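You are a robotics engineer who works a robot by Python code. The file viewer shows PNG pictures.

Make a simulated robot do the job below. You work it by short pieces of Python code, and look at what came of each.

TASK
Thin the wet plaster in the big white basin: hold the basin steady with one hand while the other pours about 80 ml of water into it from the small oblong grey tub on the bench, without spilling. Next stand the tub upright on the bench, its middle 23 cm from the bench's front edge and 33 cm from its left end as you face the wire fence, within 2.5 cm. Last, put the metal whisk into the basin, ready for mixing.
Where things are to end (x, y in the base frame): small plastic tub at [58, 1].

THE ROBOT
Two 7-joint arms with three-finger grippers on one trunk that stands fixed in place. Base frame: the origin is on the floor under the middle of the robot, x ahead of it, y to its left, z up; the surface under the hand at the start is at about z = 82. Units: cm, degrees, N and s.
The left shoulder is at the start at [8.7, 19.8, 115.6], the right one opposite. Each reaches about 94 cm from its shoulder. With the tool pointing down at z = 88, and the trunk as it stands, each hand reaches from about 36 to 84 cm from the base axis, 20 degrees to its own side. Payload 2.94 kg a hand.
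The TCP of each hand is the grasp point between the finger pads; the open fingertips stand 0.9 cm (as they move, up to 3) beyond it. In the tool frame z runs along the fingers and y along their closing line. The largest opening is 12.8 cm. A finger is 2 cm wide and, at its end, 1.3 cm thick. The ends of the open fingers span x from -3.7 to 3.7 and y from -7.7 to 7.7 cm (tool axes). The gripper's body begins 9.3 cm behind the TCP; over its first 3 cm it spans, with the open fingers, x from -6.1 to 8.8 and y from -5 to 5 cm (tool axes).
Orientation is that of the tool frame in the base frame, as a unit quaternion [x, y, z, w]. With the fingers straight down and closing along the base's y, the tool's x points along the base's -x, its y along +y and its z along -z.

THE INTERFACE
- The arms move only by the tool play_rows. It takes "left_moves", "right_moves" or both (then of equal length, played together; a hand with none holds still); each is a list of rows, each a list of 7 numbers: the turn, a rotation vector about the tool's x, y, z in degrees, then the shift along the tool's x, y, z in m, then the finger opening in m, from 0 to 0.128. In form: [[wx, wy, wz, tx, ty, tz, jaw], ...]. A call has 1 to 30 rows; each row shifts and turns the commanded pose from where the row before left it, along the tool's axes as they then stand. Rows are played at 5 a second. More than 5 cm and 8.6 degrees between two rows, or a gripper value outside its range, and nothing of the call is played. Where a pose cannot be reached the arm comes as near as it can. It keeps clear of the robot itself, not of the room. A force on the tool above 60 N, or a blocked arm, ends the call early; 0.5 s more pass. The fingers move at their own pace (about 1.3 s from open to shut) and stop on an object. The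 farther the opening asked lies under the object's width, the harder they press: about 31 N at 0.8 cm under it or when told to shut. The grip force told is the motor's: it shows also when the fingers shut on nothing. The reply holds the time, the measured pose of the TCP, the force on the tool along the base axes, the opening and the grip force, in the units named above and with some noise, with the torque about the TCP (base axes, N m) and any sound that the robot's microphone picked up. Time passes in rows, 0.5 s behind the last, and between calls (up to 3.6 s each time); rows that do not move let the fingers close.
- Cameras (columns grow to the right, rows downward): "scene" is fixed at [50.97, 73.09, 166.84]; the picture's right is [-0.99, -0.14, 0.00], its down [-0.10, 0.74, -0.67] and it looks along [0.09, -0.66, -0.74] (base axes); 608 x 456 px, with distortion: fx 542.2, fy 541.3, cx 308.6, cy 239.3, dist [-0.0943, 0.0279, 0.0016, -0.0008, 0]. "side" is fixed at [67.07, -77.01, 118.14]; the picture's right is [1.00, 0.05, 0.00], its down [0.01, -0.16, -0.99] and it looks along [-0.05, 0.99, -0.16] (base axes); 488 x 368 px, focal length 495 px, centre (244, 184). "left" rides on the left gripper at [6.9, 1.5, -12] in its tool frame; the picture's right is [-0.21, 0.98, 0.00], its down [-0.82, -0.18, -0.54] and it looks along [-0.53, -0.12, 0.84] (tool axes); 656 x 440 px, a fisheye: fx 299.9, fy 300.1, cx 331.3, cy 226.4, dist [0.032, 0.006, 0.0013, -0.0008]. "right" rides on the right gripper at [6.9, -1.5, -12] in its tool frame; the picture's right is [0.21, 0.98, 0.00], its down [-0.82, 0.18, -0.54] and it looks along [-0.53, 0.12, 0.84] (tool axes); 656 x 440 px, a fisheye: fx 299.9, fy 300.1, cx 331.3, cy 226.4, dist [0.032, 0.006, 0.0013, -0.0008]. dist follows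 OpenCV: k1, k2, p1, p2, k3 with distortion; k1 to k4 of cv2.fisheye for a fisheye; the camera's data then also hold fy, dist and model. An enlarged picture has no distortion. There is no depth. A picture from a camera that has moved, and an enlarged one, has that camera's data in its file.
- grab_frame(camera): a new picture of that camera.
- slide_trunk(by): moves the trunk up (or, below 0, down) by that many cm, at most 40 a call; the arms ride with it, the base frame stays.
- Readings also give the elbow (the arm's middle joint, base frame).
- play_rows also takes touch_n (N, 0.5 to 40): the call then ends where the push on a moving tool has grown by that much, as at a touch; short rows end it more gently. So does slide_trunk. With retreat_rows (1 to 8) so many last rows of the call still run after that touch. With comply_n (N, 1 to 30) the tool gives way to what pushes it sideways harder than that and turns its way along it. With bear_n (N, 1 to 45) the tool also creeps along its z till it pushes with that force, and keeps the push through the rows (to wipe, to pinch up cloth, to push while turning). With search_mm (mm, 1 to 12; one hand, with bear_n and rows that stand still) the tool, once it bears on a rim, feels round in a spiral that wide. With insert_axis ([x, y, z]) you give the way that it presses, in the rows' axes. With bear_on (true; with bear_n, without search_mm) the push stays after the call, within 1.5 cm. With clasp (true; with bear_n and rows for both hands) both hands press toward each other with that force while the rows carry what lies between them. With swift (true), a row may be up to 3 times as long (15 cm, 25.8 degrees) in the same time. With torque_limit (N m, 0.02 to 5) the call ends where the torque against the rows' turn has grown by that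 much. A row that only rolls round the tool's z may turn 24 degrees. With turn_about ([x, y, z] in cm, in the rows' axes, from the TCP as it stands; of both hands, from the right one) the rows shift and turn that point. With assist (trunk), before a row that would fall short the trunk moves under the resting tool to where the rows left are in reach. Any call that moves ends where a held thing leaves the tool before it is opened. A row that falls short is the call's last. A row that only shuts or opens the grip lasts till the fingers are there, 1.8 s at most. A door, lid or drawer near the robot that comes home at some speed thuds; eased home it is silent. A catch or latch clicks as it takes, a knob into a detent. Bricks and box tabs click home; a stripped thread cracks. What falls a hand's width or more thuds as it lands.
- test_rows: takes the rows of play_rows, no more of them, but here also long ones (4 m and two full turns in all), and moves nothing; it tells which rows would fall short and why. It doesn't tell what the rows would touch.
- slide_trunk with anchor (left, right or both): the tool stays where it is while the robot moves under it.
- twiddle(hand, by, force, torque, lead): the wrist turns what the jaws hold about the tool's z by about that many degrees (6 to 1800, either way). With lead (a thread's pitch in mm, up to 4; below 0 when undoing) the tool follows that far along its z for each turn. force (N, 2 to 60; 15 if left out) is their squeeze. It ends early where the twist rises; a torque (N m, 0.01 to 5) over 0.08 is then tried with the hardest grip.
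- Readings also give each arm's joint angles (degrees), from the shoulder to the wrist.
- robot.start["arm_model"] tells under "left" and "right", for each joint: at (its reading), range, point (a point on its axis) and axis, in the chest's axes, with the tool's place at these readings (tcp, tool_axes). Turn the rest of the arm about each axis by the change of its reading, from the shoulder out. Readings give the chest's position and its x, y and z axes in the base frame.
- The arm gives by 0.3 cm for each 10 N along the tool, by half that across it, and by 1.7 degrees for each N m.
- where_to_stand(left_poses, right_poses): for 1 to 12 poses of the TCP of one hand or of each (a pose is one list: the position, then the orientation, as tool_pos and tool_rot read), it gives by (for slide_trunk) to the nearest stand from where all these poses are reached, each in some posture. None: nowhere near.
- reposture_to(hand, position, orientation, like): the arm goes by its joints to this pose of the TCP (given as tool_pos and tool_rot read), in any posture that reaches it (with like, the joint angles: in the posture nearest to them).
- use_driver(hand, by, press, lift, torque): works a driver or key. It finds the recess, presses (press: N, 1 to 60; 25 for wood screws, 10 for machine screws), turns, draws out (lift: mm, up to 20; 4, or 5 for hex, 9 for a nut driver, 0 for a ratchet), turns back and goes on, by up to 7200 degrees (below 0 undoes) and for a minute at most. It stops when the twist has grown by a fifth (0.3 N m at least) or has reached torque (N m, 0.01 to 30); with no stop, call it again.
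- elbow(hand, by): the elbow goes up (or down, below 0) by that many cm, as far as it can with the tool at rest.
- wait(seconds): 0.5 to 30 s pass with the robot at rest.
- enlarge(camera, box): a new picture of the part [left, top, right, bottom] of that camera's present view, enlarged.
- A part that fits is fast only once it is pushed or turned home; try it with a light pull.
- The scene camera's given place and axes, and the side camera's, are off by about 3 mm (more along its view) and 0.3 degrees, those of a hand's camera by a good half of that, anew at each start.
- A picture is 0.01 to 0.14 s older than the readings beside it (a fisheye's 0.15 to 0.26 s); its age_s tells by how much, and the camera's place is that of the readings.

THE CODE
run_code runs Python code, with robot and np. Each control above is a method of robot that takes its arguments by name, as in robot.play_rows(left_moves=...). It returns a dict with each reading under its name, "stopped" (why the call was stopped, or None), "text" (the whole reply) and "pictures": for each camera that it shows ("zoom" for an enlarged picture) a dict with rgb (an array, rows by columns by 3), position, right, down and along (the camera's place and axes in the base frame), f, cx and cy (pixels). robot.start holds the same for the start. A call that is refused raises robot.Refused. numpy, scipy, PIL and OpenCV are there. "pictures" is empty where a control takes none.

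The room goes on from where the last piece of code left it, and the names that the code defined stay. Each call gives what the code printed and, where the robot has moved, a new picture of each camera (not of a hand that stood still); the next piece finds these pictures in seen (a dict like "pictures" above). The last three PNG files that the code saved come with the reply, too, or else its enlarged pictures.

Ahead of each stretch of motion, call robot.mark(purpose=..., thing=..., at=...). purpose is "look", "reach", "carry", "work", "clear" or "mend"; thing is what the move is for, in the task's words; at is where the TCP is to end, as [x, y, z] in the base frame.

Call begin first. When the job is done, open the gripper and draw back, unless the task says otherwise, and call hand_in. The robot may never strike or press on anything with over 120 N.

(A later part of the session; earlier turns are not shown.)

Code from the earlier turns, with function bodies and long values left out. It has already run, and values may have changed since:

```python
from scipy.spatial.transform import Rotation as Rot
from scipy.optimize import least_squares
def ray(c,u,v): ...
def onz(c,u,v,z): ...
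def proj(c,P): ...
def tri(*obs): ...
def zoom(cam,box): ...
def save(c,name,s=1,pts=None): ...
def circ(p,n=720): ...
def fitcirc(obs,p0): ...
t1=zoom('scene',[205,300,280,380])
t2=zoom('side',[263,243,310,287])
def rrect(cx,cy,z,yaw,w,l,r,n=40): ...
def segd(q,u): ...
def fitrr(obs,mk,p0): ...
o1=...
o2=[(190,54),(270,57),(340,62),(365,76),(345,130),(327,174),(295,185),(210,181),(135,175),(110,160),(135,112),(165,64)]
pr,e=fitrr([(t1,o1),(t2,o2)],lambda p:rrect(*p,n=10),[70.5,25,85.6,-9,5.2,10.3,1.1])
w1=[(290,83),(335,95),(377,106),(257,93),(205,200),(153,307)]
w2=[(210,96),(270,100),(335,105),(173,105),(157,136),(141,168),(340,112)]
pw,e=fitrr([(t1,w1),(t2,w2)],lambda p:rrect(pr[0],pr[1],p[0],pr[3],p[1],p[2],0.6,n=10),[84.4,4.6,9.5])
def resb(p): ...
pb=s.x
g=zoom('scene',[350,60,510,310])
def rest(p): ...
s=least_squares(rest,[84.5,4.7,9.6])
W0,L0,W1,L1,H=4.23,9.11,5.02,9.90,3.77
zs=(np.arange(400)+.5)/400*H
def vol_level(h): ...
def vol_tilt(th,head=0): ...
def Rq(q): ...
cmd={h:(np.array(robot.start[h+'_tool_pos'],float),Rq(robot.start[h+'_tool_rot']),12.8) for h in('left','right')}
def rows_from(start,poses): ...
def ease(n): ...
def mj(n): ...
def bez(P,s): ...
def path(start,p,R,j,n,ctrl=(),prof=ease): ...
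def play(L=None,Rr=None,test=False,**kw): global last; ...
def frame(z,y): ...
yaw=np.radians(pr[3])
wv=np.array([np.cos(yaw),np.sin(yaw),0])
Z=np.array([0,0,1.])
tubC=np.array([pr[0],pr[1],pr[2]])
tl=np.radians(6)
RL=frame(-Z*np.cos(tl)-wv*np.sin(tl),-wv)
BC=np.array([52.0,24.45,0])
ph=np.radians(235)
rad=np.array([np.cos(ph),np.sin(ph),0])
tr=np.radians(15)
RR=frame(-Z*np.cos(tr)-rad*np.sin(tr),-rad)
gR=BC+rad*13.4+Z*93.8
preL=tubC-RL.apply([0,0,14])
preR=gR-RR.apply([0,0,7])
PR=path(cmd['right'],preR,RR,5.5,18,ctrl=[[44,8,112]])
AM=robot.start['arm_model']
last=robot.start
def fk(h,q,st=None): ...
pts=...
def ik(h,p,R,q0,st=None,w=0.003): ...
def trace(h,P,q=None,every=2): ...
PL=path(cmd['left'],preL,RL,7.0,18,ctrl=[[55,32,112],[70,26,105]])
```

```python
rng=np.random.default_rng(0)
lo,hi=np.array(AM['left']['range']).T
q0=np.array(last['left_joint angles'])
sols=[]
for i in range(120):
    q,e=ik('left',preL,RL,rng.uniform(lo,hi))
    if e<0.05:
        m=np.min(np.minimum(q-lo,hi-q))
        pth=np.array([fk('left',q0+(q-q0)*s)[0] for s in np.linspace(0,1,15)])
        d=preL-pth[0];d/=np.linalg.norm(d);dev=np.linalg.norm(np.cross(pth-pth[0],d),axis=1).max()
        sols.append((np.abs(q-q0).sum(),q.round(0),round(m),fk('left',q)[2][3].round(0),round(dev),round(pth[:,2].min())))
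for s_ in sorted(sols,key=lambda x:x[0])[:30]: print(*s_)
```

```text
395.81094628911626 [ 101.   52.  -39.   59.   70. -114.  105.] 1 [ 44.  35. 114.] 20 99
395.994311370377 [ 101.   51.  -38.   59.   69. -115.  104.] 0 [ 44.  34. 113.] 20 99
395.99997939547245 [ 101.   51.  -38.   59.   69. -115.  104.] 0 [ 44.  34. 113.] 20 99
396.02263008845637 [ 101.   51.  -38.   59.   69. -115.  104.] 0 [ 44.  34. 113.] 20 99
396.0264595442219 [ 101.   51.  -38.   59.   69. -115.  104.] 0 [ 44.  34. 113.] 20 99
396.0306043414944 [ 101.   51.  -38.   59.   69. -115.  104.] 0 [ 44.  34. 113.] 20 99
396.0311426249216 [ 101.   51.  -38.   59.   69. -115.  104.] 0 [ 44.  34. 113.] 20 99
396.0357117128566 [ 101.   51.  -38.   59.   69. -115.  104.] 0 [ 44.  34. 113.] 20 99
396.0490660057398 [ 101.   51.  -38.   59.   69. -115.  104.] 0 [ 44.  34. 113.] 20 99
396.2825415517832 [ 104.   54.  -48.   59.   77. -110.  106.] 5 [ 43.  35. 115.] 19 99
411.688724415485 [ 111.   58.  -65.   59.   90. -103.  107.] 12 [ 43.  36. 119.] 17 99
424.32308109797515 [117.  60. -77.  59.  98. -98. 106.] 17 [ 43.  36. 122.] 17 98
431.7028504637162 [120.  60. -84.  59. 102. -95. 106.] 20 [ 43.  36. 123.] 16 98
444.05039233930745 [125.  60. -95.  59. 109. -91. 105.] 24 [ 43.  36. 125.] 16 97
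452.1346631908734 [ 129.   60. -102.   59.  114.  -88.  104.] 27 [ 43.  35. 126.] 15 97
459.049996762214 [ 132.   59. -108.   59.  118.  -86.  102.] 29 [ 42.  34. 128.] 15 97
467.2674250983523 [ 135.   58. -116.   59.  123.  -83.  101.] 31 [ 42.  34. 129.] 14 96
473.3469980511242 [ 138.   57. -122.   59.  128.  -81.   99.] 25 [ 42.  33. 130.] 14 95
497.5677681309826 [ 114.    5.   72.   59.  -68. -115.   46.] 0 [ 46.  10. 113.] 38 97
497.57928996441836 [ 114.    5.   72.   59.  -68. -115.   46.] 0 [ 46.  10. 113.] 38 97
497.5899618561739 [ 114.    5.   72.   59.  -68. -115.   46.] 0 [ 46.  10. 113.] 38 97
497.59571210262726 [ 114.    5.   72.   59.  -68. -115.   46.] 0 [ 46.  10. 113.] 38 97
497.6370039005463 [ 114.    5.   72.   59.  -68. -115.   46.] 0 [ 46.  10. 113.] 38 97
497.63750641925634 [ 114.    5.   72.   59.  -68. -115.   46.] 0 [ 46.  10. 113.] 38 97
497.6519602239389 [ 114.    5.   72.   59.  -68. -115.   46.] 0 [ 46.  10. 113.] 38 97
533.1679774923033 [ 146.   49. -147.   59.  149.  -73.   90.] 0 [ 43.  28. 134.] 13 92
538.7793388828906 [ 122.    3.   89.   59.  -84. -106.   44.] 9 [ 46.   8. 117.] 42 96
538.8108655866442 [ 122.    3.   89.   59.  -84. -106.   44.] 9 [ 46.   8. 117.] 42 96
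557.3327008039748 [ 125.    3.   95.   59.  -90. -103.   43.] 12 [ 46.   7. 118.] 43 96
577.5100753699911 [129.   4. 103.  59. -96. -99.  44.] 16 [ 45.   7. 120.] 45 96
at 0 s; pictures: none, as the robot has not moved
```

```python
hiL=tubC-RL.apply([0,0,19])
q1,e=ik('left',hiL,RL,np.array([125,60,-92,57,107,-97,105.]));print(hiL,q1,e)
for s_ in np.linspace(0,1,11):
    p,R,pts=fk('left',q0+(q1-q0)*s_);print(p,R.apply([0,0,1]),pts[3].round(0))
# later poses
st=(hiL,RL,7)
P1=path(st,tubC,RL,7,4)
Rp=Rot.from_rotvec(-wv*np.radians(42))*RL
P2=path(P1[-1],tubC+Z*14,RL,5,3);P3=path(P2[-1],[55,24,99],RL,5,3);P4=path(P3[-1],[55,25,98],Rp,5,4);P5=path(P4[-1],[55,24,99],RL,5,3);P6=path(P5[-1],[58.5,1,99],RL,5,4);P7=path(P6[-1],[58.5,1,85.6],RL,5,3)
trace('left',P1+P2+P3+P4+P5+P6+P7,q1,1)
```

```text
[ 72.43  24.61 104.51] [127.42  58.98 -90.62  54.9  107.43 -97.52 103.23] 0.00020276841855127817
[ 45.05  34.63 127.8 ] [ 0.  0. -1.] [ 17.  48. 138.]
[ 46.19  40.11 125.69] [ 0.04 -0.12 -0.99] [ 16.  50. 134.]
[ 47.81  44.03 122.06] [ 0.06 -0.24 -0.97] [ 16.  52. 130.]
[ 50.17  45.95 117.43] [ 0.05 -0.34 -0.94] [ 18.  54. 126.]
[ 53.21  45.71 112.53] [ 0.02 -0.41 -0.91] [ 21.  54. 123.]
[ 56.69  43.5  108.01] [-0.02 -0.45 -0.89] [ 25.  53. 120.]
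[ 60.24  39.83 104.4 ] [-0.08 -0.45 -0.89] [ 29.  51. 119.]
[ 63.61  35.42 102.03] [-0.14 -0.4  -0.91] [ 34.  48. 119.]
[ 66.7   31.03 101.09] [-0.17 -0.3  -0.94] [ 38.  44. 120.]
[ 69.6   27.31 101.82] [-0.16 -0.16 -0.97] [ 41.  39. 123.]
[ 72.43  24.61 104.51] [-0.1   0.02 -0.99] [ 43.  34. 126.]
0 [ 72.14  24.66 101.75] [125.  60. -91.  58. 107. -95. 104.] 0.0 [ 43.  35. 125.]
1 [71.45 24.78 95.06] [120.  61. -92.  62. 106. -88. 106.] 0.0 [ 43.  36. 123.]
2 [70.76 24.9  88.38] [115.  60. -93.  64. 105. -82. 107.] 0.0 [ 43.  37. 120.]
3 [70.47 24.95 85.62] [112.  59. -93.  64. 104. -79. 107.] 0.0 [ 43.  37. 118.]
4 [70.47 24.95 89.12] [115.  61. -93.  65. 105. -82. 108.] 0.0 [ 42.  37. 120.]
5 [70.47 24.95 96.12] [121.  63. -92.  65. 106. -89. 108.] 0.0 [ 42.  37. 123.]
6 [70.47 24.95 99.62] [124.  63. -91.  65. 107. -92. 107.] 0.0 [ 42.  37. 125.]
7 [66.61 24.71 99.46] [124.  69. -91.  77. 107. -90. 114.] 0.0 [ 39.  40. 125.]
8 [58.87 24.24 99.15] [124.  79. -91.  98. 107. -88. 124.] 0.0 [ 35.  45. 126.]
9 [55. 24. 99.] [124.  83. -91. 106. 107. -87. 128.] 0.0 [ 33.  46. 127.]
10 [55.   24.15 98.85] [123.  86. -90. 105. 111. -84. 123.] 0.0 [ 32.  47. 126.]
11 [55.  24.5 98.5] [117.  89. -88. 100. 123. -78. 110.] 0.0 [ 30.  49. 125.]
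12 [55.   24.85 98.15] [110.  91. -86.  94. 138. -77.  96.] 0.0 [ 29.  50. 124.]
13 [55. 25. 98.] [107.  91. -86.  91. 144. -77.  91.] 0.0 [ 29.  50. 123.]
14 [55.   24.75 98.25] [112.  91. -86.  95. 133. -77. 101.] 0.0 [ 29.  50. 124.]
15 [55.   24.25 98.75] [120.  87. -88. 103. 114. -82. 120.] 0.0 [ 31.  48. 126.]
16 [55. 24. 99.] [124.  83. -90. 106. 106. -87. 128.] 0.0 [ 33.  47. 127.]
17 [55.51 20.63 99.  ] [125.  79. -90. 106. 107. -87. 132.] 0.0 [ 35.  45. 127.]
18 [56.75 12.5  99.  ] [126.  68. -89. 102. 108. -86. 140.] 0.0 [ 40.  39. 127.]
19 [57.99  4.37 99.  ] [128.  56. -89.  95. 108. -86. 145.] 0.0 [ 44.  33. 126.]
20 [58.5  1.  99. ] [128.  51. -89.  91. 109. -86. 146.] 0.0 [ 45.  30. 126.]
21 [58.5   1.   95.65] [126.  51. -90.  92. 107. -83. 146.] 0.0 [ 45.  30. 125.]
22 [58.5   1.   88.95] [121.  48. -92.  91. 102. -78. 147.] 0.0 [ 46.  29. 121.]
23 [58.5  1.  85.6] [118.  47. -94.  90. 100. -75. 146.] 0.0 [ 46.  29. 119.]
at 0 s; pictures: none, as the robot has not moved
```

```python
robot.mark(purpose='reach',thing='small oblong grey tub',at=[float(x) for x in hiL])
r=robot.reposture_to(hand='left',position=[float(x) for x in hiL],orientation=[float(x) for x in RL.as_quat()],like=[float(x) for x in q1]);print(r['text']);last=r
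cmd['left']=(hiL,RL,12.8)
print(np.array(r['left_tool_pos'])-hiL,(Rq(r['left_tool_rot'])*RL.inv()).as_rotvec(degrees=True))
```

```text
Traceback (most recent call last):
  File "code10", line 3, in <module>
    r=robot.reposture_to(hand='left',position=[float(x) for x in hiL],orientation=[float(x) for x in RL.as_quat()],like=[float(x) for x in q1]);print(r['text']);last=r
Refused: it found no way there; nothing moved
at 0 s; pictures: scene, side
```

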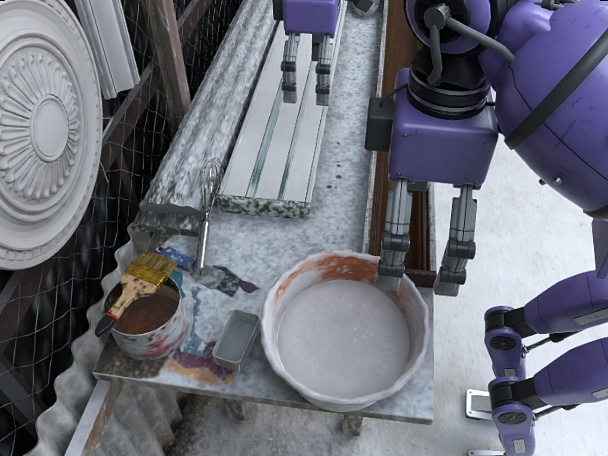

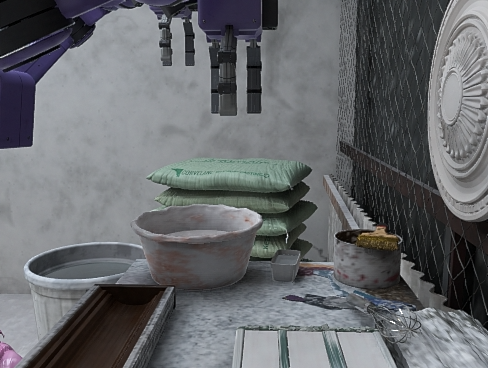

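```python
def tst(L=None,Rr=None):
    args={}
    if L: args['left_moves']=rows_from(cmd['left'],L)
    if Rr: args['right_moves']=rows_from(cmd['right'],Rr)
    r=robot.test_rows(**args);return r
q2,e=ik('left',preL,RL,np.array([115,60,-75,57,98,-97,105.]))
tail=[(tubC,RL,7),(tubC+Z*14,RL,5),(np.array([55,24,99.]),RL,5),(np.array([55,25,98.]),Rp,5),(np.array([55,24,99.]),RL,5),(np.array([58.5,1,99]),RL,5),(np.array([58.5,1,85.6]),RL,5)]
Pj=[(*fk('left',q0+(q1-q0)*s_)[:2],7) for s_ in ease(18)]
r=tst(Pj+tail);print(r.keys());print('fk path',r['text'])
for ctrl in ([[48,42,115],[66,32,104]],[[46,38,108],[62,30,102]],[[48,48,112],[66,36,103]]):
    PL=path(cmd['left'],preL,RL,7.0,18,ctrl=ctrl)
    print(ctrl,tst(PL+tail)['text'])
```

```text
dict_keys(['stopped', 'text', 'left hand would fall short', 'pictures'])
fk path left hand would fall short: row 13, 14, 15, 16, 17, 18, 19, 20, 21, 24, 25 (row 13: joint 2 at its end (1 is at the shoulder); short by 2.6 cm and 4.0 degrees; another posture of the arm reaches the last pose; with assist the robot looks for a place from which the rows are in reach)
[[48, 42, 115], [66, 32, 104]] left hand would fall short: row 13, 14, 15, 16, 17, 18, 19, 20, 21, 24, 25 (row 13: joint 2 at its end (1 is at the shoulder); short by 2.6 cm and 5.0 degrees; another posture of the arm reaches the last pose; with assist the robot looks for a place from which the rows are in reach)
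[[46, 38, 108], [62, 30, 102]] left hand would fall short: row 13, 14, 15, 16, 17, 18, 19, 20, 21, 24, 25 (row 13: joint 2 at its end (1 is at the shoulder); short by 1.1 cm and 2.0 degrees; another posture of the arm reaches the last pose; with assist the robot looks for a place from which the rows are in reach)
[[48, 48, 112], [66, 36, 103]] left hand would fall short: row 13, 14, 15, 16, 17, 18, 19, 20, 21, 24, 25 (row 13: joint 2 at its end (1 is at the shoulder); short by 1.9 cm and 3.0 degrees; another posture of the arm reaches the last pose; with assist the robot looks for a place from which the rows are in reach)
at 0 s; pictures: scene, side
```

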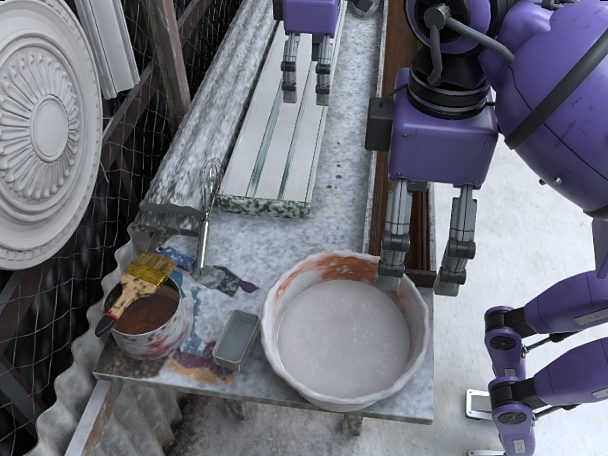

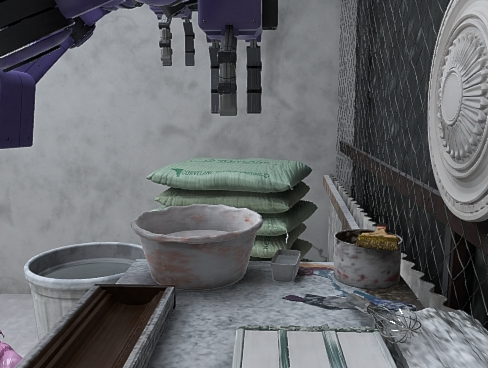

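```python
def pstat(q):
    F=[fk('left',q0+(q-q0)*s) for s in np.linspace(0,1,21)];pth=np.array([f[0] for f in F])
    d=pth[-1]-pth[0];n=np.linalg.norm(d);d/=n;t=np.clip((pth-pth[0])@d,0,n);dev=np.linalg.norm(pth-pth[0]-t[:,None]*d,axis=1).max()
    dev2=np.linalg.norm(pth-np.linspace(pth[0],pth[-1],21),axis=1).max()
    return round(dev,1),round(dev2,1),round(pth[-1,2]-pth[:,2].min(),1)
for P_ in ([72.4,24.6,104.5],[70,26,104],[67,28,106],[63,30,108],[58,32,112],[55,34,115]):
    for j3 in (-60,-75,-90):
        q,e=ik('left',np.array(P_,float),RL,np.array([127+(j3+90)*-.5,70,j3,75,107-(j3+90)*.7,-97,110.]))
        print(P_,q.round(0),round(e,2),pstat(q))
```

```text
[72.4, 24.6, 104.5] [ 116.   57.  -63.   55.   89. -108.  105.] 0.0 (np.float64(18.1), np.float64(18.5), np.float64(2.1))
[72.4, 24.6, 104.5] [ 121.   58.  -76.   55.   98. -103.  105.] 0.0 (np.float64(17.3), np.float64(17.5), np.float64(2.6))
[72.4, 24.6, 104.5] [127.  59. -90.  55. 107. -98. 103.] 0.0 (np.float64(16.5), np.float64(16.6), np.float64(3.3))
[70, 26, 104] [ 113.   62.  -63.   64.   91. -108.  108.] 0.0 (np.float64(16.5), np.float64(16.8), np.float64(1.1))
[70, 26, 104] [ 120.   64.  -76.   64.   99. -102.  108.] 0.0 (np.float64(15.7), np.float64(15.9), np.float64(1.5))
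[70, 26, 104] [126.  65. -90.  64. 107. -96. 107.] 0.0 (np.float64(15.0), np.float64(15.0), np.float64(2.0))
[67, 28, 106] [ 112.   68.  -61.   72.   94. -109.  111.] 0.0 (np.float64(14.8), np.float64(15.1), np.float64(0.7))
[67, 28, 106] [ 120.   70.  -75.   72.  101. -103.  110.] 0.0 (np.float64(14.2), np.float64(14.3), np.float64(1.0))
[67, 28, 106] [128.  71. -89.  72. 108. -98. 109.] 0.0 (np.float64(13.5), np.float64(13.5), np.float64(1.5))
[63, 30, 108] [ 112.   76.  -60.   81.   98. -110.  114.] 0.0 (np.float64(12.9), np.float64(13.1), np.float64(0.3))
[63, 30, 108] [ 120.   78.  -74.   81.  103. -105.  113.] 0.0 (np.float64(12.4), np.float64(12.5), np.float64(0.5))
[63, 30, 108] [130.  78. -89.  81. 109. -99. 111.] 0.0 (np.float64(11.9), np.float64(11.9), np.float64(0.9))
[58, 32, 112] [ 113.   84.  -58.   89.  103. -113.  116.] 0.0 (np.float64(10.8), np.float64(11.0), np.float64(0.2))
[58, 32, 112] [ 123.   86.  -72.   89.  107. -108.  115.] 0.0 (np.float64(10.6), np.float64(10.6), np.float64(0.4))
[58, 32, 112] [ 133.   86.  -87.   90.  110. -104.  113.] 0.0 (np.float64(10.4), np.float64(10.4), np.float64(0.7))
[55, 34, 115] [ 118.   89.  -61.   92.  107. -115.  116.] 0.0 (np.float64(9.7), np.float64(9.7), np.float64(0.4))
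[55, 34, 115] [ 125.   90.  -71.   92.  109. -112.  115.] 0.0 (np.float64(9.6), np.float64(9.6), np.float64(0.5))
[55, 34, 115] [ 136.   91.  -85.   92.  112. -108.  113.] 0.0 (np.float64(9.5), np.float64(9.5), np.float64(0.8))
at 0 s; pictures: none, as the robot has not moved
```

```python
done=False
for P_,lk in (([67,28,106],[120,70,-75,72,101,-103,110]),([63,30,108],[125,78,-82,81,106,-102,112]),([58,32,112],[128,86,-80,89,108,-106,114])):
    try:
        robot.mark(purpose='reach',thing='small oblong grey tub',at=P_)
        r=robot.reposture_to(hand='left',position=P_,orientation=[float(x) for x in RL.as_quat()],like=lk)
        print(r['text']);last=r;cmd['left']=(np.array(P_,float),RL,12.8);done=True;break
    except robot.Refused as e: print(P_,e)
```

```text
[67, 28, 106] it found no way there; nothing moved
[63, 30, 108] it found no way there; nothing moved
[58, 32, 112] it found no way there; nothing moved
at 0 s; pictures: scene, side
```

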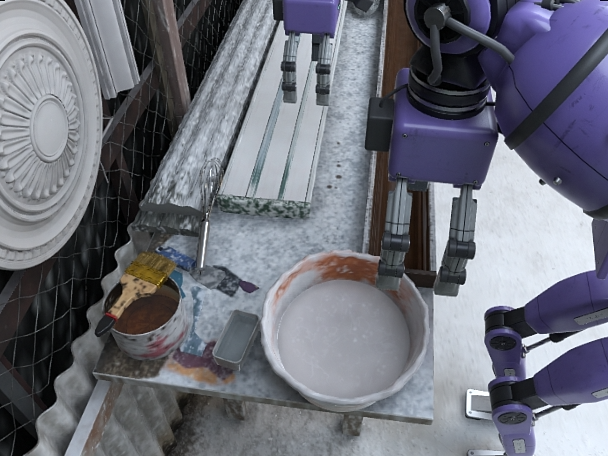

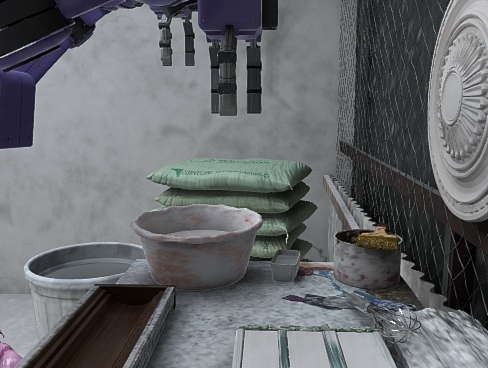

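```python
def ik_el(h,p,R,q0,ez):
    lo,hi=np.array(AM[h]['range']).T;q0=np.clip(q0,lo+.01,hi-.01)
    def res(q):
        a_,b_,pts=fk(h,q);return np.r_[a_-p,(b_*R.inv()).as_rotvec(degrees=True)*.4,.3*(pts[3,2]-ez),.002*(q-q0)]
    s=least_squares(res,q0,bounds=(lo,hi));return s.x,np.linalg.norm(s.fun[:6])
for P_,R_ in ((cmd['left'][0],cmd['left'][1]),(np.array([55,33,113.]),RL)):
    q=q0.copy()
    for p,R,_ in path(cmd['left'],P_,R_,7,8): q,e=ik('left',p,R,q)
    print(P_,q.round(0),fk('left',q)[2][3])
    for ez in range(136,117,-3):
        q,e=ik_el('left',P_,R_,q,ez);print(ez,q.round(0),round(e,2),fk('left',q)[2][3])
```

```text
[ 45.1   34.64 127.73] [  25.  127.   35.   92.  129. -111.   30.] [ 17.24  47.65 137.61]
136 [  16.  125.   48.   91.  126. -114.   32.] 0.0 [ 18.47  48.4  136.01]
133 [  12.  123.   53.   92.  124. -115.   33.] 0.31 [ 18.76  48.83 135.22]
130 [  10.  122.   56.   92.  124. -115.   34.] 0.66 [ 18.81  49.17 134.68]
127 [   8.  121.   59.   93.  123. -115.   35.] 1.01 [ 18.86  49.49 134.14]
124 [   5.  120.   62.   93.  122. -115.   35.] 1.35 [ 18.91  49.79 133.59]
121 [   2.  119.   66.   94.  122. -115.   36.] 1.7 [ 18.96  50.09 133.05]
118 [  -2.  119.   71.   95.  121. -115.   36.] 2.05 [ 19.    50.37 132.5 ]
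[ 55.  33. 113.] [  2. 144.  22.  87. 138. -85.  97.] [ 24.85  40.2  140.97]
136 [-12. 135.  47.  86. 125. -94. 105.] 0.0 [ 25.82  44.34 136.01]
133 [ -25.  131.   67.   85.  118. -100.  109.] 0.0 [ 26.64  45.85 133.01]
130 [ -42.  130.   89.   85.  112. -105.  111.] 0.0 [ 27.57  46.78 130.01]
127 [ -58.  131.  111.   85.  105. -111.  113.] 0.0 [ 28.61  47.2  127.01]
124 [ -66.  133.  122.   85.  102. -114.  114.] 0.04 [ 29.28  47.18 125.34]
121 [ -66.  133.  122.   85.  102. -115.  114.] 0.14 [ 29.39  47.09 125.31]
118 [ -66.  133.  122.   85.  101. -115.  114.] 0.23 [ 29.51  47.   125.28]
at 0 s; pictures: none, as the robot has not moved
```

```python
q00=q0.copy()
for mid in ([50,34,118],[52,35,115],[55,33,113]):
    q=q00.copy()
    PL=path(cmd['left'],mid,RL,7,18)
    for p,R,_ in PL: q,e=ik('left',p,R,q)
    q0=q;print(mid,q.round(0),tst(PL,PR)['text'])
    for P_ in ([72.4,24.6,104.5],[70,26,104],[67,28,106]):
        qq,e=ik('left',np.array(P_,float),RL,np.array([122,65,-78,65,99,-102,108.]));print('   ',P_,qq.round(0),pstat(qq))
q0=q00
```

```text
[50, 34, 118] [ 16. 138.  20.  92. 135. -94. 101.] every row is in reach
    [72.4, 24.6, 104.5] [ 122.   59.  -78.   55.   99. -102.  104.] (np.float64(19.6), np.float64(21.3), np.float64(5.4))
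    [70, 26, 104] [ 120.   64.  -78.   64.  100. -101.  108.] (np.float64(18.0), np.float64(19.6), np.float64(3.9))
    [67, 28, 106] [ 121.   71.  -77.   72.  102. -103.  110.] (np.float64(16.4), np.float64(17.8), np.float64(3.3))
[52, 35, 115] [ 10. 138.  21.  90. 134. -89.  99.] every row is in reach
    [72.4, 24.6, 104.5] [ 122.   59.  -78.   55.   99. -102.  104.] (np.float64(19.5), np.float64(22.6), np.float64(6.6))
    [70, 26, 104] [ 120.   64.  -78.   64.  100. -101.  108.] (np.float64(18.0), np.float64(20.8), np.float64(5.0))
    [67, 28, 106] [ 121.   71.  -77.   72.  102. -103.  110.] (np.float64(16.1), np.float64(18.9), np.float64(4.4))
[55, 33, 113] [  2. 144.  22.  87. 138. -85.  97.] every row is in reach
    [72.4, 24.6, 104.5] [ 122.   59.  -78.   55.   99. -102.  104.] (np.float64(22.3), np.float64(26.6), np.float64(7.3))
    [70, 26, 104] [ 120.   64.  -78.   64.  100. -101.  108.] (np.float64(20.9), np.float64(24.7), np.float64(5.7))
    [67, 28, 106] [ 121.   71.  -77.   72.  102. -103.  110.] (np.float64(19.4), np.float64(22.6), np.float64(4.9))
at 0 s; pictures: scene, side
```

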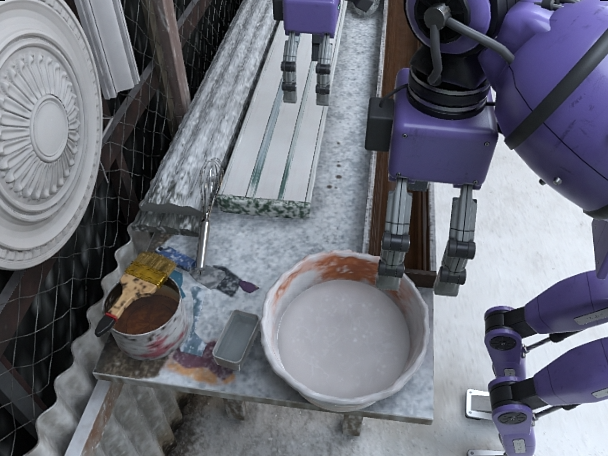

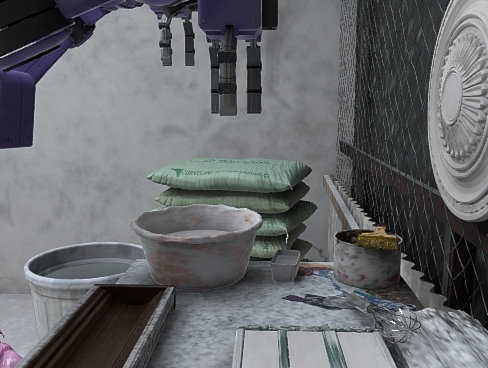

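```python
import time
t0=time.time()
def dens(start,P):
    out=[];s=start
    for p,R,j in P:
        out+=path(s,p,R,j,1);s=out[-1]
    return out
cands=[[[42,30,115],[50,22,108]],[[42,22,120],[55,18,110]],[[38,34,112],[45,26,106]],[[45,20,125],[60,15,112]],[[36,25,118],[45,20,108]],[[36,42,112],[45,40,104]],[[45,34,108],[50,26,104]]]
for ctrl in cands:
    PL=path(cmd['left'],preL,RL,7.0,22,ctrl=ctrl,prof=lambda n:np.arange(1,n+1)/n)
    q=q00.copy()
    for p,R,_ in PL: q,e=ik('left',p,R,q)
    print(ctrl,q.round(0),round(e,1),tst(PL+tail)['text'][:170],round(time.time()-t0))
```

```text
[[42, 30, 115], [50, 22, 108]] [-57. 147.  90.  69. 105. -82. 108.] 5.5 left hand would fall short: row 19, 20, 21, 22, 23, 24, 25, 28, 29 (row 19: joint 2 at its end (1 is at the shoulder); short by 0.7 cm and 1.0 degrees; another posture of 1
[[42, 22, 120], [55, 18, 110]] [-57. 147.  90.  69. 105. -82. 108.] 5.5 left hand would fall short: row 18, 19, 20, 21, 22, 23, 24, 25, 28, 29 (row 18: joint 2 at its end (1 is at the shoulder); short by 1.7 cm and 2.0 degrees; another postur 2
[[38, 34, 112], [45, 26, 106]] [-57. 147.  90.  69. 105. -82. 108.] 5.5 left hand would fall short: row 20, 21, 22, 23, 24, 25, 28, 29 (row 20: joint 2 at its end (1 is at the shoulder); short by 1.5 cm and 2.0 degrees; another posture of the 3
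[[45, 20, 125], [60, 15, 112]] [-57. 147.  90.  69. 105. -82. 108.] 5.5 left hand would fall short: row 16, 17, 18, 19, 20, 21, 22, 23, 24, 25, 28, 29 (row 16: joint 2 at its end (1 is at the shoulder); short by 2.4 cm and 4.0 degrees; anothe 4
[[36, 25, 118], [45, 20, 108]] [-57. 147.  90.  69. 105. -82. 108.] 5.5 left hand would fall short: row 20, 21, 22, 23, 24, 25, 28, 29 (row 20: joint 2 at its end (1 is at the shoulder); short by 2.5 cm and 3.0 degrees; another posture of the 5
[[36, 42, 112], [45, 40, 104]] [ 103.   53.  -44.   59.   74. -112.  105.] 0.0 left hand would fall short: row 21, 22, 23, 24, 25, 28, 29 (row 21: joint 2 at its end (1 is at the shoulder); short by 3.8 cm and 4.0 degrees; another posture of the arm 6
[[45, 34, 108], [50, 26, 104]] [-57. 147.  90.  69. 105. -82. 108.] 5.5 left hand would fall short: row 20, 21, 22, 23, 24, 25, 28, 29 (row 20: joint 2 at its end (1 is at the shoulder); short by 2.6 cm and 4.0 degrees; another posture of the 7
at 0 s; pictures: scene, side
```

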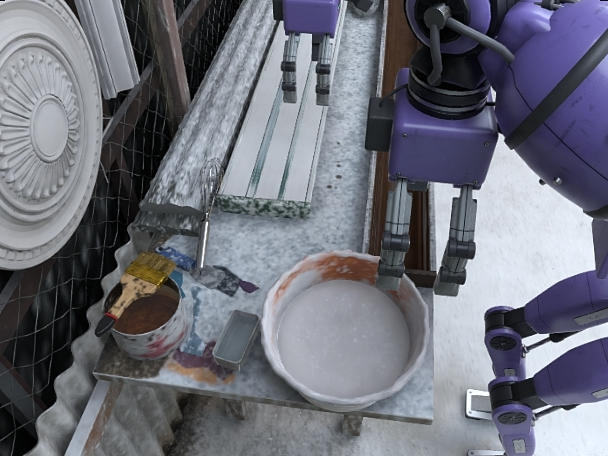

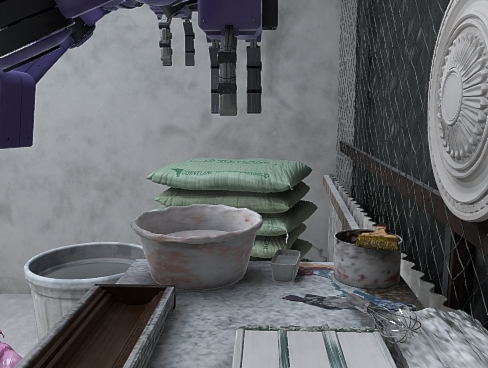

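```python
mid=np.array([47,35,120.])
PL=path(cmd['left'],mid,RL,7,18);PR=path(cmd['right'],preR,RR,5.5,18,ctrl=[[44,8,112]])
print(tst(PL,PR)['text'])
robot.mark(purpose='reach',thing='big white basin',at=[float(x) for x in preR])
r=play(PL,PR)
q0=np.array(r['left_joint angles'])
for P_ in ([70,26,105],[67,28,107],[63,30,109]):
    qq,e=ik('left',np.array(P_,float),RL,np.array([126,65,-86,65,104,-99,108.]));ps=pstat(qq);print(P_,qq.round(0),ps)
    if P_[2]-ps[2]<100.5: continue
    try:
        robot.mark(purpose='reach',thing='small oblong grey tub',at=P_)
        r=robot.reposture_to(hand='left',position=P_,orientation=[float(x) for x in RL.as_quat()],like=[float(x) for x in qq])
        print(r['text']);last=r;cmd['left']=(np.array(P_,float),RL,7);break
    except robot.Refused as e: print(P_,e)
```

```text
every row is in reach
clock: 4.0
left_tool_pos: [47.0, 34.93, 119.95]
left_tool_rot: [-0.644, 0.764, 0.039, -0.033]
left_contact_force: [-0.2, -0.1, -0.4]
left_ft_torque: [-0.02, -0.03, 0.0]
left_finger_gap: 6.96
left_gripper_force: 0.1
left_joint angles: [24.2, 132.9, 18.8, 95.9, 132.4, -99.0, 104.2]
left_elbow: [17.55, 45.84, 139.82]
right_tool_pos: [43.27, 11.97, 100.6]
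right_tool_rot: [0.298, 0.946, 0.125, 0.038]
right_contact_force: [-0.5, 0.3, -0.3]
right_ft_torque: [0.02, 0.01, -0.02]
right_finger_gap: 5.51
right_gripper_force: 0.0
right_joint angles: [120.2, 42.8, -69.4, 122.7, -93.7, 83.5, -37.6]
right_elbow: [46.49, -26.15, 121.54]
left joints allow a turn about the tool's z of: [280.0, -80.0]
right joints allow a turn about the tool's z of: [210.0, -100.0]
trunk travel left (down, up): [-37.7, 17.0]
chest position: [6.06, 0.04, 117.07]
chest axes: [[0.8629, 0.0001, -0.5053], [0.0, 1.0, 0.0002], [0.5053, -0.0002, 0.8629]]
left err [ 0.   -0.07 -0.05] [-0.04 -0.14  0.09]
right err [-0.   -0.02  0.04] [0.09 0.12 0.05]
[70, 26, 105] [125.  65. -86.  64. 105. -99. 107.] (np.float64(15.3), np.float64(16.0), np.float64(3.7))
[70, 26, 105] it found no way there; nothing moved
[67, 28, 107] [ 126.   71.  -85.   72.  106. -100.  109.] (np.float64(13.8), np.float64(14.5), np.float64(3.2))
[67, 28, 107] it found no way there; nothing moved
[63, 30, 109] [ 128.   78.  -84.   81.  107. -102.  111.] (np.float64(12.2), np.float64(12.8), np.float64(2.6))
[63, 30, 109] it found no way there; nothing moved
at 4 s; pictures: scene, right, left, side
```

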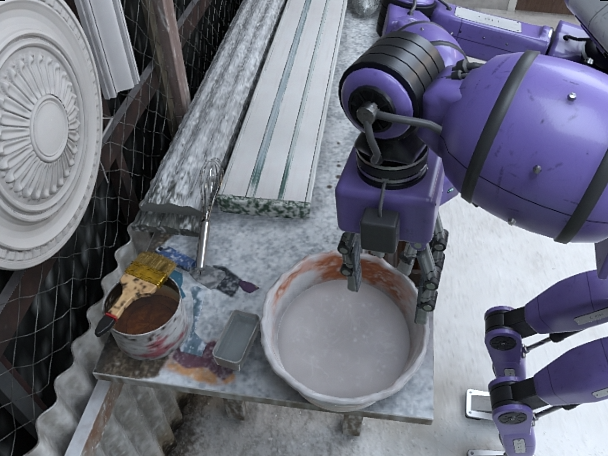

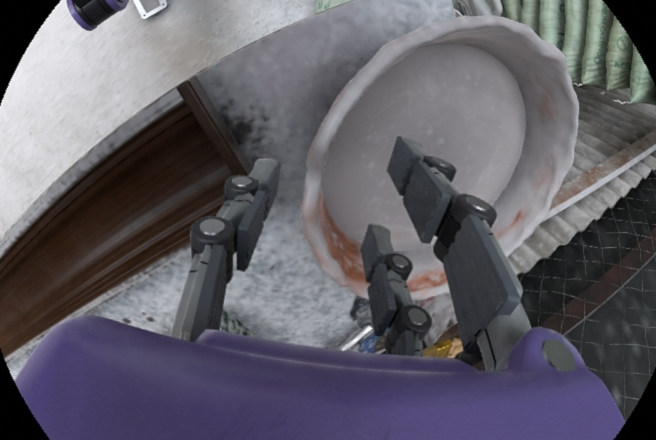

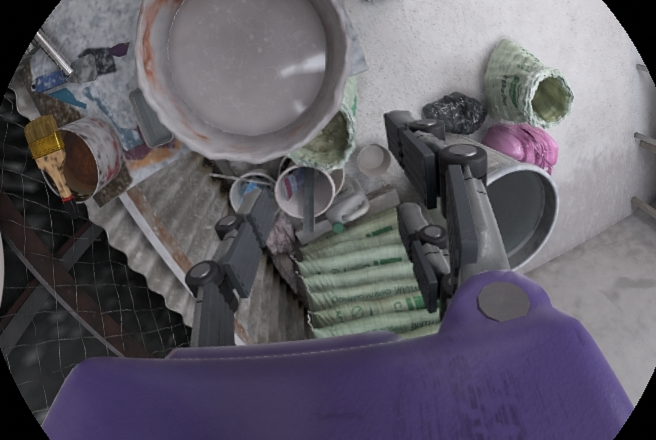

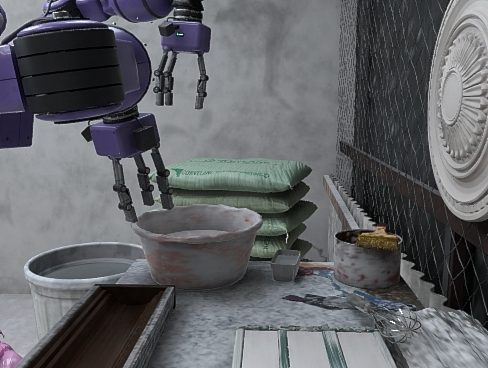

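```python
lin=lambda n:np.arange(1,n+1)/n
print(robot.where_to_stand(left_poses=[[*map(float,preL),*map(float,RL.as_quat())],[*map(float,tubC),*map(float,RL.as_quat())]])['text'])
def tiltR(ax,deg,R): return Rot.from_rotvec(np.array(ax,float)/np.linalg.norm(ax)*np.radians(deg))*R
for via,Rv in (([47,42,108],RL),([45,48,108],RL),([50,52,108],RL),([47,38,106],tiltR([-1,0,0],25,RL)),([50,40,104],tiltR([-1,0,0],35,RL)),([52,38,104],tiltR([-1,-1,0],35,RL)),([54,35,104],tiltR([-1,-1,0],45,RL)),([55,34,105],tiltR([0,-1,0],40,RL)),([47,35,103],RL)):
    A=path(cmd['left'],via,Rv,7,8,prof=lin);B=path(A[-1],preL,RL,7,10,prof=lin)
    q=np.array(last['left_joint angles'])
    for p,R,_ in A: q,e=ik('left',p,R,q)
    qa=q.round(0)
    for p,R,_ in B: q,e=ik('left',p,R,q)
    print(via,Rv.apply([0,0,1]),qa,q.round(0),round(e,1),tst(A+B+tail[:2])['text'][:150])
f1=zoom('side',[145,30,225,115]);f2=zoom('side',[85,110,195,240])
```

```text
by: None
[47, 42, 108] [-0.1   0.02 -0.99] [ 28. 117.   8. 102. 116. -95. 103.] [-57. 147.  90.  69. 105. -82. 108.] 5.5 left hand would fall short: row 16, 17, 18, 19, 20 (row 16: joint 2 at its end (1 is at the shoulder); short by 2.3 cm and 0.0 degrees; the last pose 
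[45, 48, 108] [-0.1   0.02 -0.99] [ 53. 124. -25. 101. 119. -89.  91.] [ 103.   54.  -45.   59.   75. -111.  106.] 0.0 left hand would fall short: row 16, 17, 18, 19, 20 (row 16: joint 2 at its end (1 is at the shoulder); short by 1.7 cm and 0.0 degrees; the last pose 
[50, 52, 108] [-0.1   0.02 -0.99] [ 15. 121.  10.  83. 118. -92.  83.] [-57. 147.  90.  69. 105. -82. 108.] 5.5 left hand would fall short: row 16, 17, 18, 19, 20 (row 16: joint 2 at its end (1 is at the shoulder); short by 2.5 cm and 0.0 degrees; the last pose 
[47, 38, 106] [-0.1  -0.4  -0.91] [ 25. 102.  16.  98. 126. -96.  99.] [-57. 147.  90.  69. 105. -82. 108.] 5.5 left hand would fall short: row 16, 17, 18, 19, 20 (row 16: joint 2 at its end (1 is at the shoulder); short by 1.6 cm and 1.0 degrees; the last pose 
[50, 40, 104] [-0.1  -0.56 -0.82] [  1. 118.  15.  84. 151. -84.  74.] [-57. 147.  90.  69. 105. -82. 108.] 5.5 left hand would fall short: row 16, 17, 18, 19, 20 (row 16: joint 2 at its end (1 is at the shoulder); short by 1.8 cm and 2.0 degrees; the last pose 
[52, 38, 104] [ 0.31 -0.4  -0.86] [ 23.  83.  31. 108. 103. -87. 103.] [ 101.   52.  -40.   59.   71. -114.  105.] 0.0 left hand would fall short: row 16, 17, 18, 19, 20 (row 16: the arm would meet the robot's body; short by 1.2 cm and 2.0 degrees; the last pose is in 
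[54, 35, 104] [ 0.41 -0.5  -0.76] [ 23.  79.  30. 110. 103. -78. 102.] [ 102.   52.  -41.   59.   72. -113.  105.] 0.0 left hand would fall short: row 16, 17, 18, 19, 20 (row 16: the arm would meet the robot's body; short by 0.9 cm and 2.0 degrees; the last pose is in 
[55, 34, 105] [ 0.56  0.02 -0.83] [ 27.  95.  19. 127.  76. -77. 128.] [ 101.   51.  -39.   59.   70. -114.  105.] 0.0 left hand would fall short: row 16, 17, 18, 19, 20 (row 16: the arm would meet the robot's body; short by 0.9 cm and 2.0 degrees; the last pose is in 
[47, 35, 103] [-0.1   0.02 -0.99] [ 12. 127.  14. 111. 122. -78. 109.] [-57. 147.  90.  69. 105. -82. 108.] 5.5 left hand would fall short: row 16, 17, 18, 19, 20 (row 16: joint 2 at its end (1 is at the shoulder); short by 2.6 cm and 0.0 degrees; the last pose
at 4 s; pictures: scene, side, 058_zoom.png, 059_zoom.png
```

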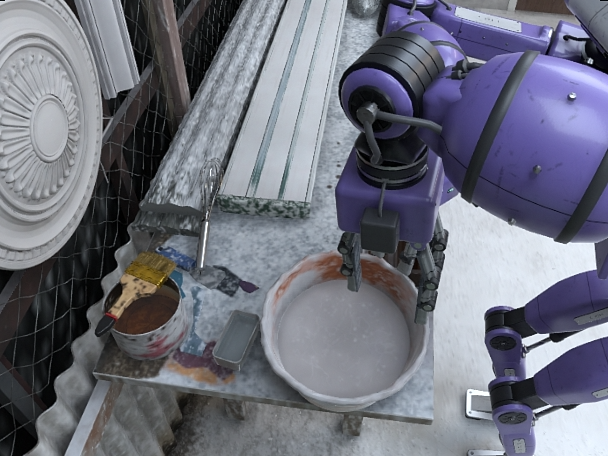

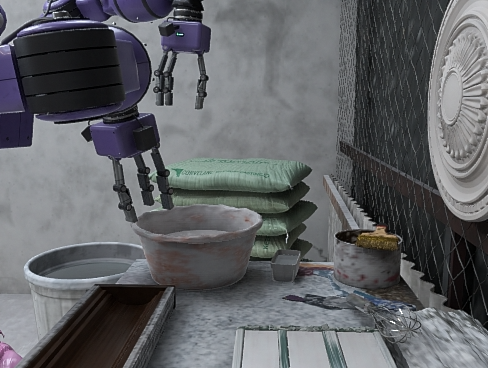

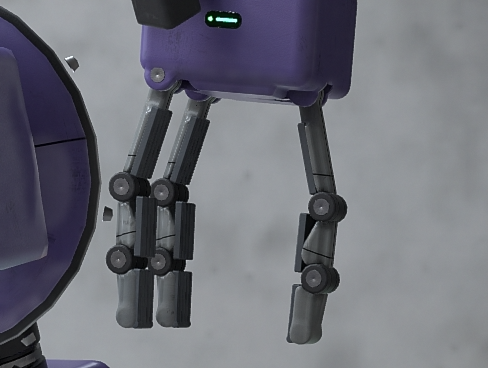

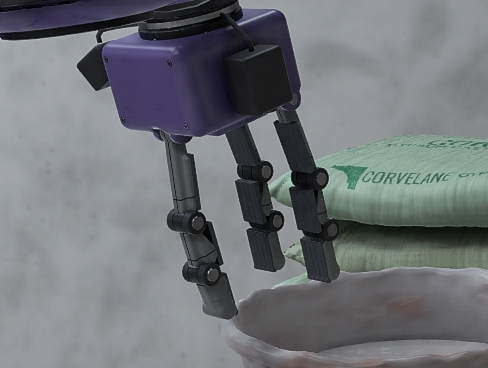

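```python
def ps(p,R): return [*map(float,p),*map(float,R.as_quat())]
def RLf(side,pitch=0,flip=False):
    t=np.radians(side);R=frame(-Z*np.cos(t)-wv*np.sin(t),wv if flip else -wv)
    return Rot.from_rotvec(-wv*np.radians(pitch))*R
print(tst([(preL,RL,7)])['text'])
print(tst([(tubC,RL,7)])['text'])
for side in (0,3,6):
    for pitch in (-10,0,10):
        R=RLf(side,pitch)
        print(side,pitch,[robot.where_to_stand(left_poses=[ps(tubC-R.apply([0,0,d]),R)])['text'] for d in (0,6,12,18)])
```

```text
left hand would fall short: row 1 (row 1: joint 2 at its end (1 is at the shoulder); short by 10.1 cm and 0.0 degrees; the last pose is in reach with the trunk moved by 10.0 cm; with assist the robot looks for a place from which the rows are in reach)
left hand would fall short: row 1 (row 1: joint 2 at its end (1 is at the shoulder); short by 11.6 cm and 0.0 degrees; another posture of the arm reaches the last pose; with assist the robot looks for a place from which the rows are in reach)
0 -10 ['by: -30.0', 'by: 0.0', 'by: 10.0', 'by: 10.0']
0 0 ['by: -20.0', 'by: 0.0', 'by: 0.0', 'by: 10.0']
0 10 ['by: -20.0', 'by: 0.0', 'by: 0.0', 'by: None']
3 -10 ['by: 0.0', 'by: 0.0', 'by: 10.0', 'by: 10.0']
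3 0 ['by: -30.0', 'by: 0.0', 'by: 10.0', 'by: None']
3 10 ['by: -20.0', 'by: 0.0', 'by: None', 'by: None']
6 -10 ['by: 0.0', 'by: None', 'by: None', 'by: None']
6 0 ['by: 0.0', 'by: 0.0', 'by: None', 'by: None']
6 10 ['by: -30.0', 'by: 0.0', 'by: None', 'by: None']
at 4 s; pictures: scene, side
```

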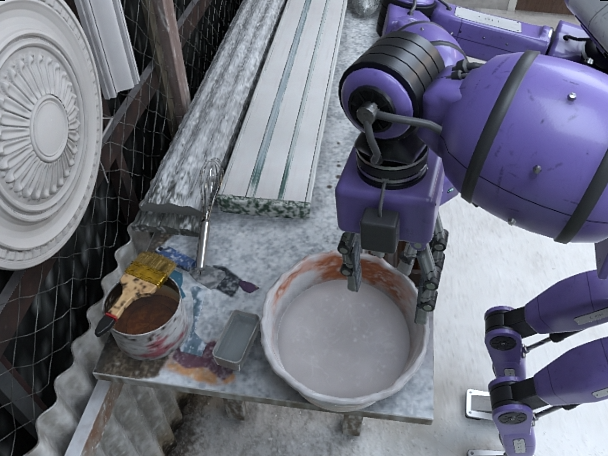

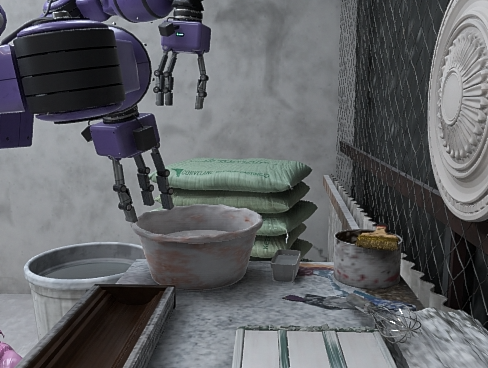

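```python
M=np.diag([1,-1,1.])
def mir(p,R): return M@np.array(p,float),Rot.from_matrix(M@R.as_matrix()@M)
seq=[(preL,RL,7)]+tail
print(tst(None,[(*mir(p,R),5) for p,R,_ in seq])['text'])
print(tst(None,[(*mir(hiL,RL),5)])['text'])
print(robot.where_to_stand(right_poses=[ps(*mir(preL,RL))])['text'])
qr=np.array(last['right_joint angles']);pr_,Rr_,ptsr=fk('right',qr)
for sg in ([1,1,1,1,-1,-1,-1],[1,1,1,1,1,1,1]):
    p,R,pts=fk('left',qr*sg);print(p,pr_);print(np.c_[pts,ptsr])
```

```text
every row is in reach
every row is in reach
by: 0.0
[ 40.36 -11.07 100.08] [ 43.25  12.02 100.52]
[[  7.79  12.6  116.06   7.79 -12.52 116.06]
 [ 10.96  18.94 117.79  10.96 -18.86 117.79]
 [ 21.4   21.98 118.78  21.4  -21.9  118.77]
 [ 46.6   26.1  121.45  46.6  -26.02 121.44]
 [ 46.44  14.94 122.4   46.44 -14.87 122.4 ]
 [ 39.79  -6.89 123.5   39.79   6.97 123.51]
 [ 39.92  -7.85 118.09  40.59   8.14 118.2 ]]
[ 43.27 -11.94 100.51] [ 43.25  12.02 100.52]
[[  7.79  12.6  116.06   7.79 -12.52 116.06]
 [ 10.96  18.94 117.79  10.96 -18.86 117.79]
 [ 21.4   21.98 118.78  21.4  -21.9  118.77]
 [ 46.6   26.1  121.45  46.6  -26.02 121.44]
 [ 46.44  14.94 122.4   46.44 -14.87 122.4 ]
 [ 39.79  -6.89 123.5   39.79   6.97 123.51]
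 [ 40.59  -8.06 118.19  40.59   8.14 118.2 ]]
at 4 s; pictures: scene, side
```

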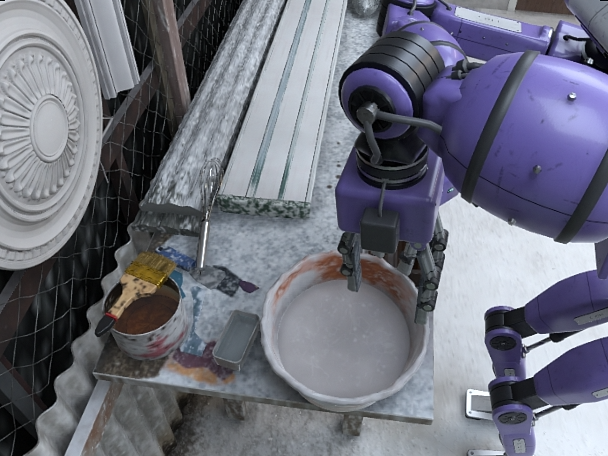

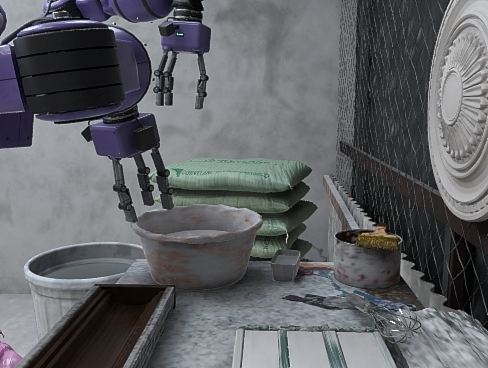

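```python
q0=np.array(last['left_joint angles']);ok=False
for P_,side in (([70,27,106],0),([68,29,107],-10),([66,30,108],-20),([60,33,110],-15),([55,36,112],-10),([52,40,112],0)):
    for j3 in (-100,-80,-55):
        R=RLf(side)
        qq,e=ik('left',np.array(P_,float),R,np.array([127+(j3+90)*-.5,75,j3,85,107-(j3+90)*.6,-90,112.]));st_=pstat(qq)
        if P_[2]-st_[2]<100.5: print('skip',P_,st_);continue
        try:
            robot.mark(purpose='reach',thing='small oblong grey tub',at=P_)
            r=robot.reposture_to(hand='left',position=P_,orientation=[float(x) for x in R.as_quat()],like=[float(x) for x in qq])
            print(P_,side,qq.round(0),r['text']);last=r;cmd['left']=(np.array(P_,float),R,7);ok=True;break
        except robot.Refused as e: print(P_,side,qq.round(0),st_,e)
    if ok: break
```

```text
[70, 27, 106] 0 [133.  70. -99.  71. 111. -88. 107.] (np.float64(14.0), np.float64(14.5), np.float64(4.1)) it found no way there; nothing moved
[70, 27, 106] 0 [123.  70. -81.  71. 102. -95. 109.] (np.float64(14.4), np.float64(15.2), np.float64(2.9)) it found no way there; nothing moved
[70, 27, 106] 0 [ 112.   67.  -60.   70.   90. -104.  110.] (np.float64(15.0), np.float64(16.1), np.float64(2.1)) it found no way there; nothing moved
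[68, 29, 107] -10 [135.  81. -98.  86. 105. -80. 112.] (np.float64(12.3), np.float64(12.8), np.float64(2.5)) it found no way there; nothing moved
[68, 29, 107] -10 [122.  81. -79.  86.  99. -86. 114.] (np.float64(12.5), np.float64(13.2), np.float64(1.5)) it found no way there; nothing moved
[68, 29, 107] -10 [107.  77. -56.  86.  91. -95. 114.] (np.float64(12.7), np.float64(13.6), np.float64(0.9)) it found no way there; nothing moved
[66, 30, 108] -20 [135.  90. -96.  99.  99. -72. 117.] (np.float64(11.4), np.float64(11.9), np.float64(1.4)) it found no way there; nothing moved
[66, 30, 108] -20 [120.  90. -77.  99.  96. -77. 118.] (np.float64(11.2), np.float64(11.8), np.float64(0.8)) it found no way there; nothing moved
[66, 30, 108] -20 [103.  87. -54.  99.  90. -85. 118.] (np.float64(10.9), np.float64(11.7), np.float64(0.4)) it found no way there; nothing moved
[60, 33, 110] -15 [138.  98. -95. 104. 103. -80. 115.] (np.float64(10.0), np.float64(10.3), np.float64(0.9)) it found no way there; nothing moved
[60, 33, 110] -15 [123.  97. -77. 104. 101. -84. 116.] (np.float64(9.5), np.float64(10.0), np.float64(0.4)) it found no way there; nothing moved
[60, 33, 110] -15 [104.  95. -54. 104.  98. -89. 117.] (np.float64(8.9), np.float64(9.4), np.float64(0.1)) it found no way there; nothing moved
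[55, 36, 112] -10 [140. 103. -93. 106. 106. -90. 112.] (np.float64(9.2), np.float64(9.2), np.float64(0.6)) it found no way there; nothing moved
[55, 36, 112] -10 [125. 103. -76. 106. 105. -91. 113.] (np.float64(8.5), np.float64(8.6), np.float64(0.3)) it found no way there; nothing moved
[55, 36, 112] -10 [106. 102. -54. 106. 104. -94. 114.] (np.float64(7.6), np.float64(7.7), np.float64(0.0)) it found no way there; nothing moved
[52, 40, 112] 0 [ 140.  104.  -94.  101.  108. -100.  107.] (np.float64(8.5), np.float64(8.8), np.float64(0.6)) it found no way there; nothing moved
[52, 40, 112] 0 [ 125.  104.  -77.  101.  108. -102.  107.] (np.float64(8.0), np.float64(8.2), np.float64(0.2)) it found no way there; nothing moved
[52, 40, 112] 0 [ 106.  102.  -56.  100.  107. -104.  108.] (np.float64(7.2), np.float64(7.3), np.float64(0.0)) it found no way there; nothing moved
at 4 s; pictures: scene, side
```

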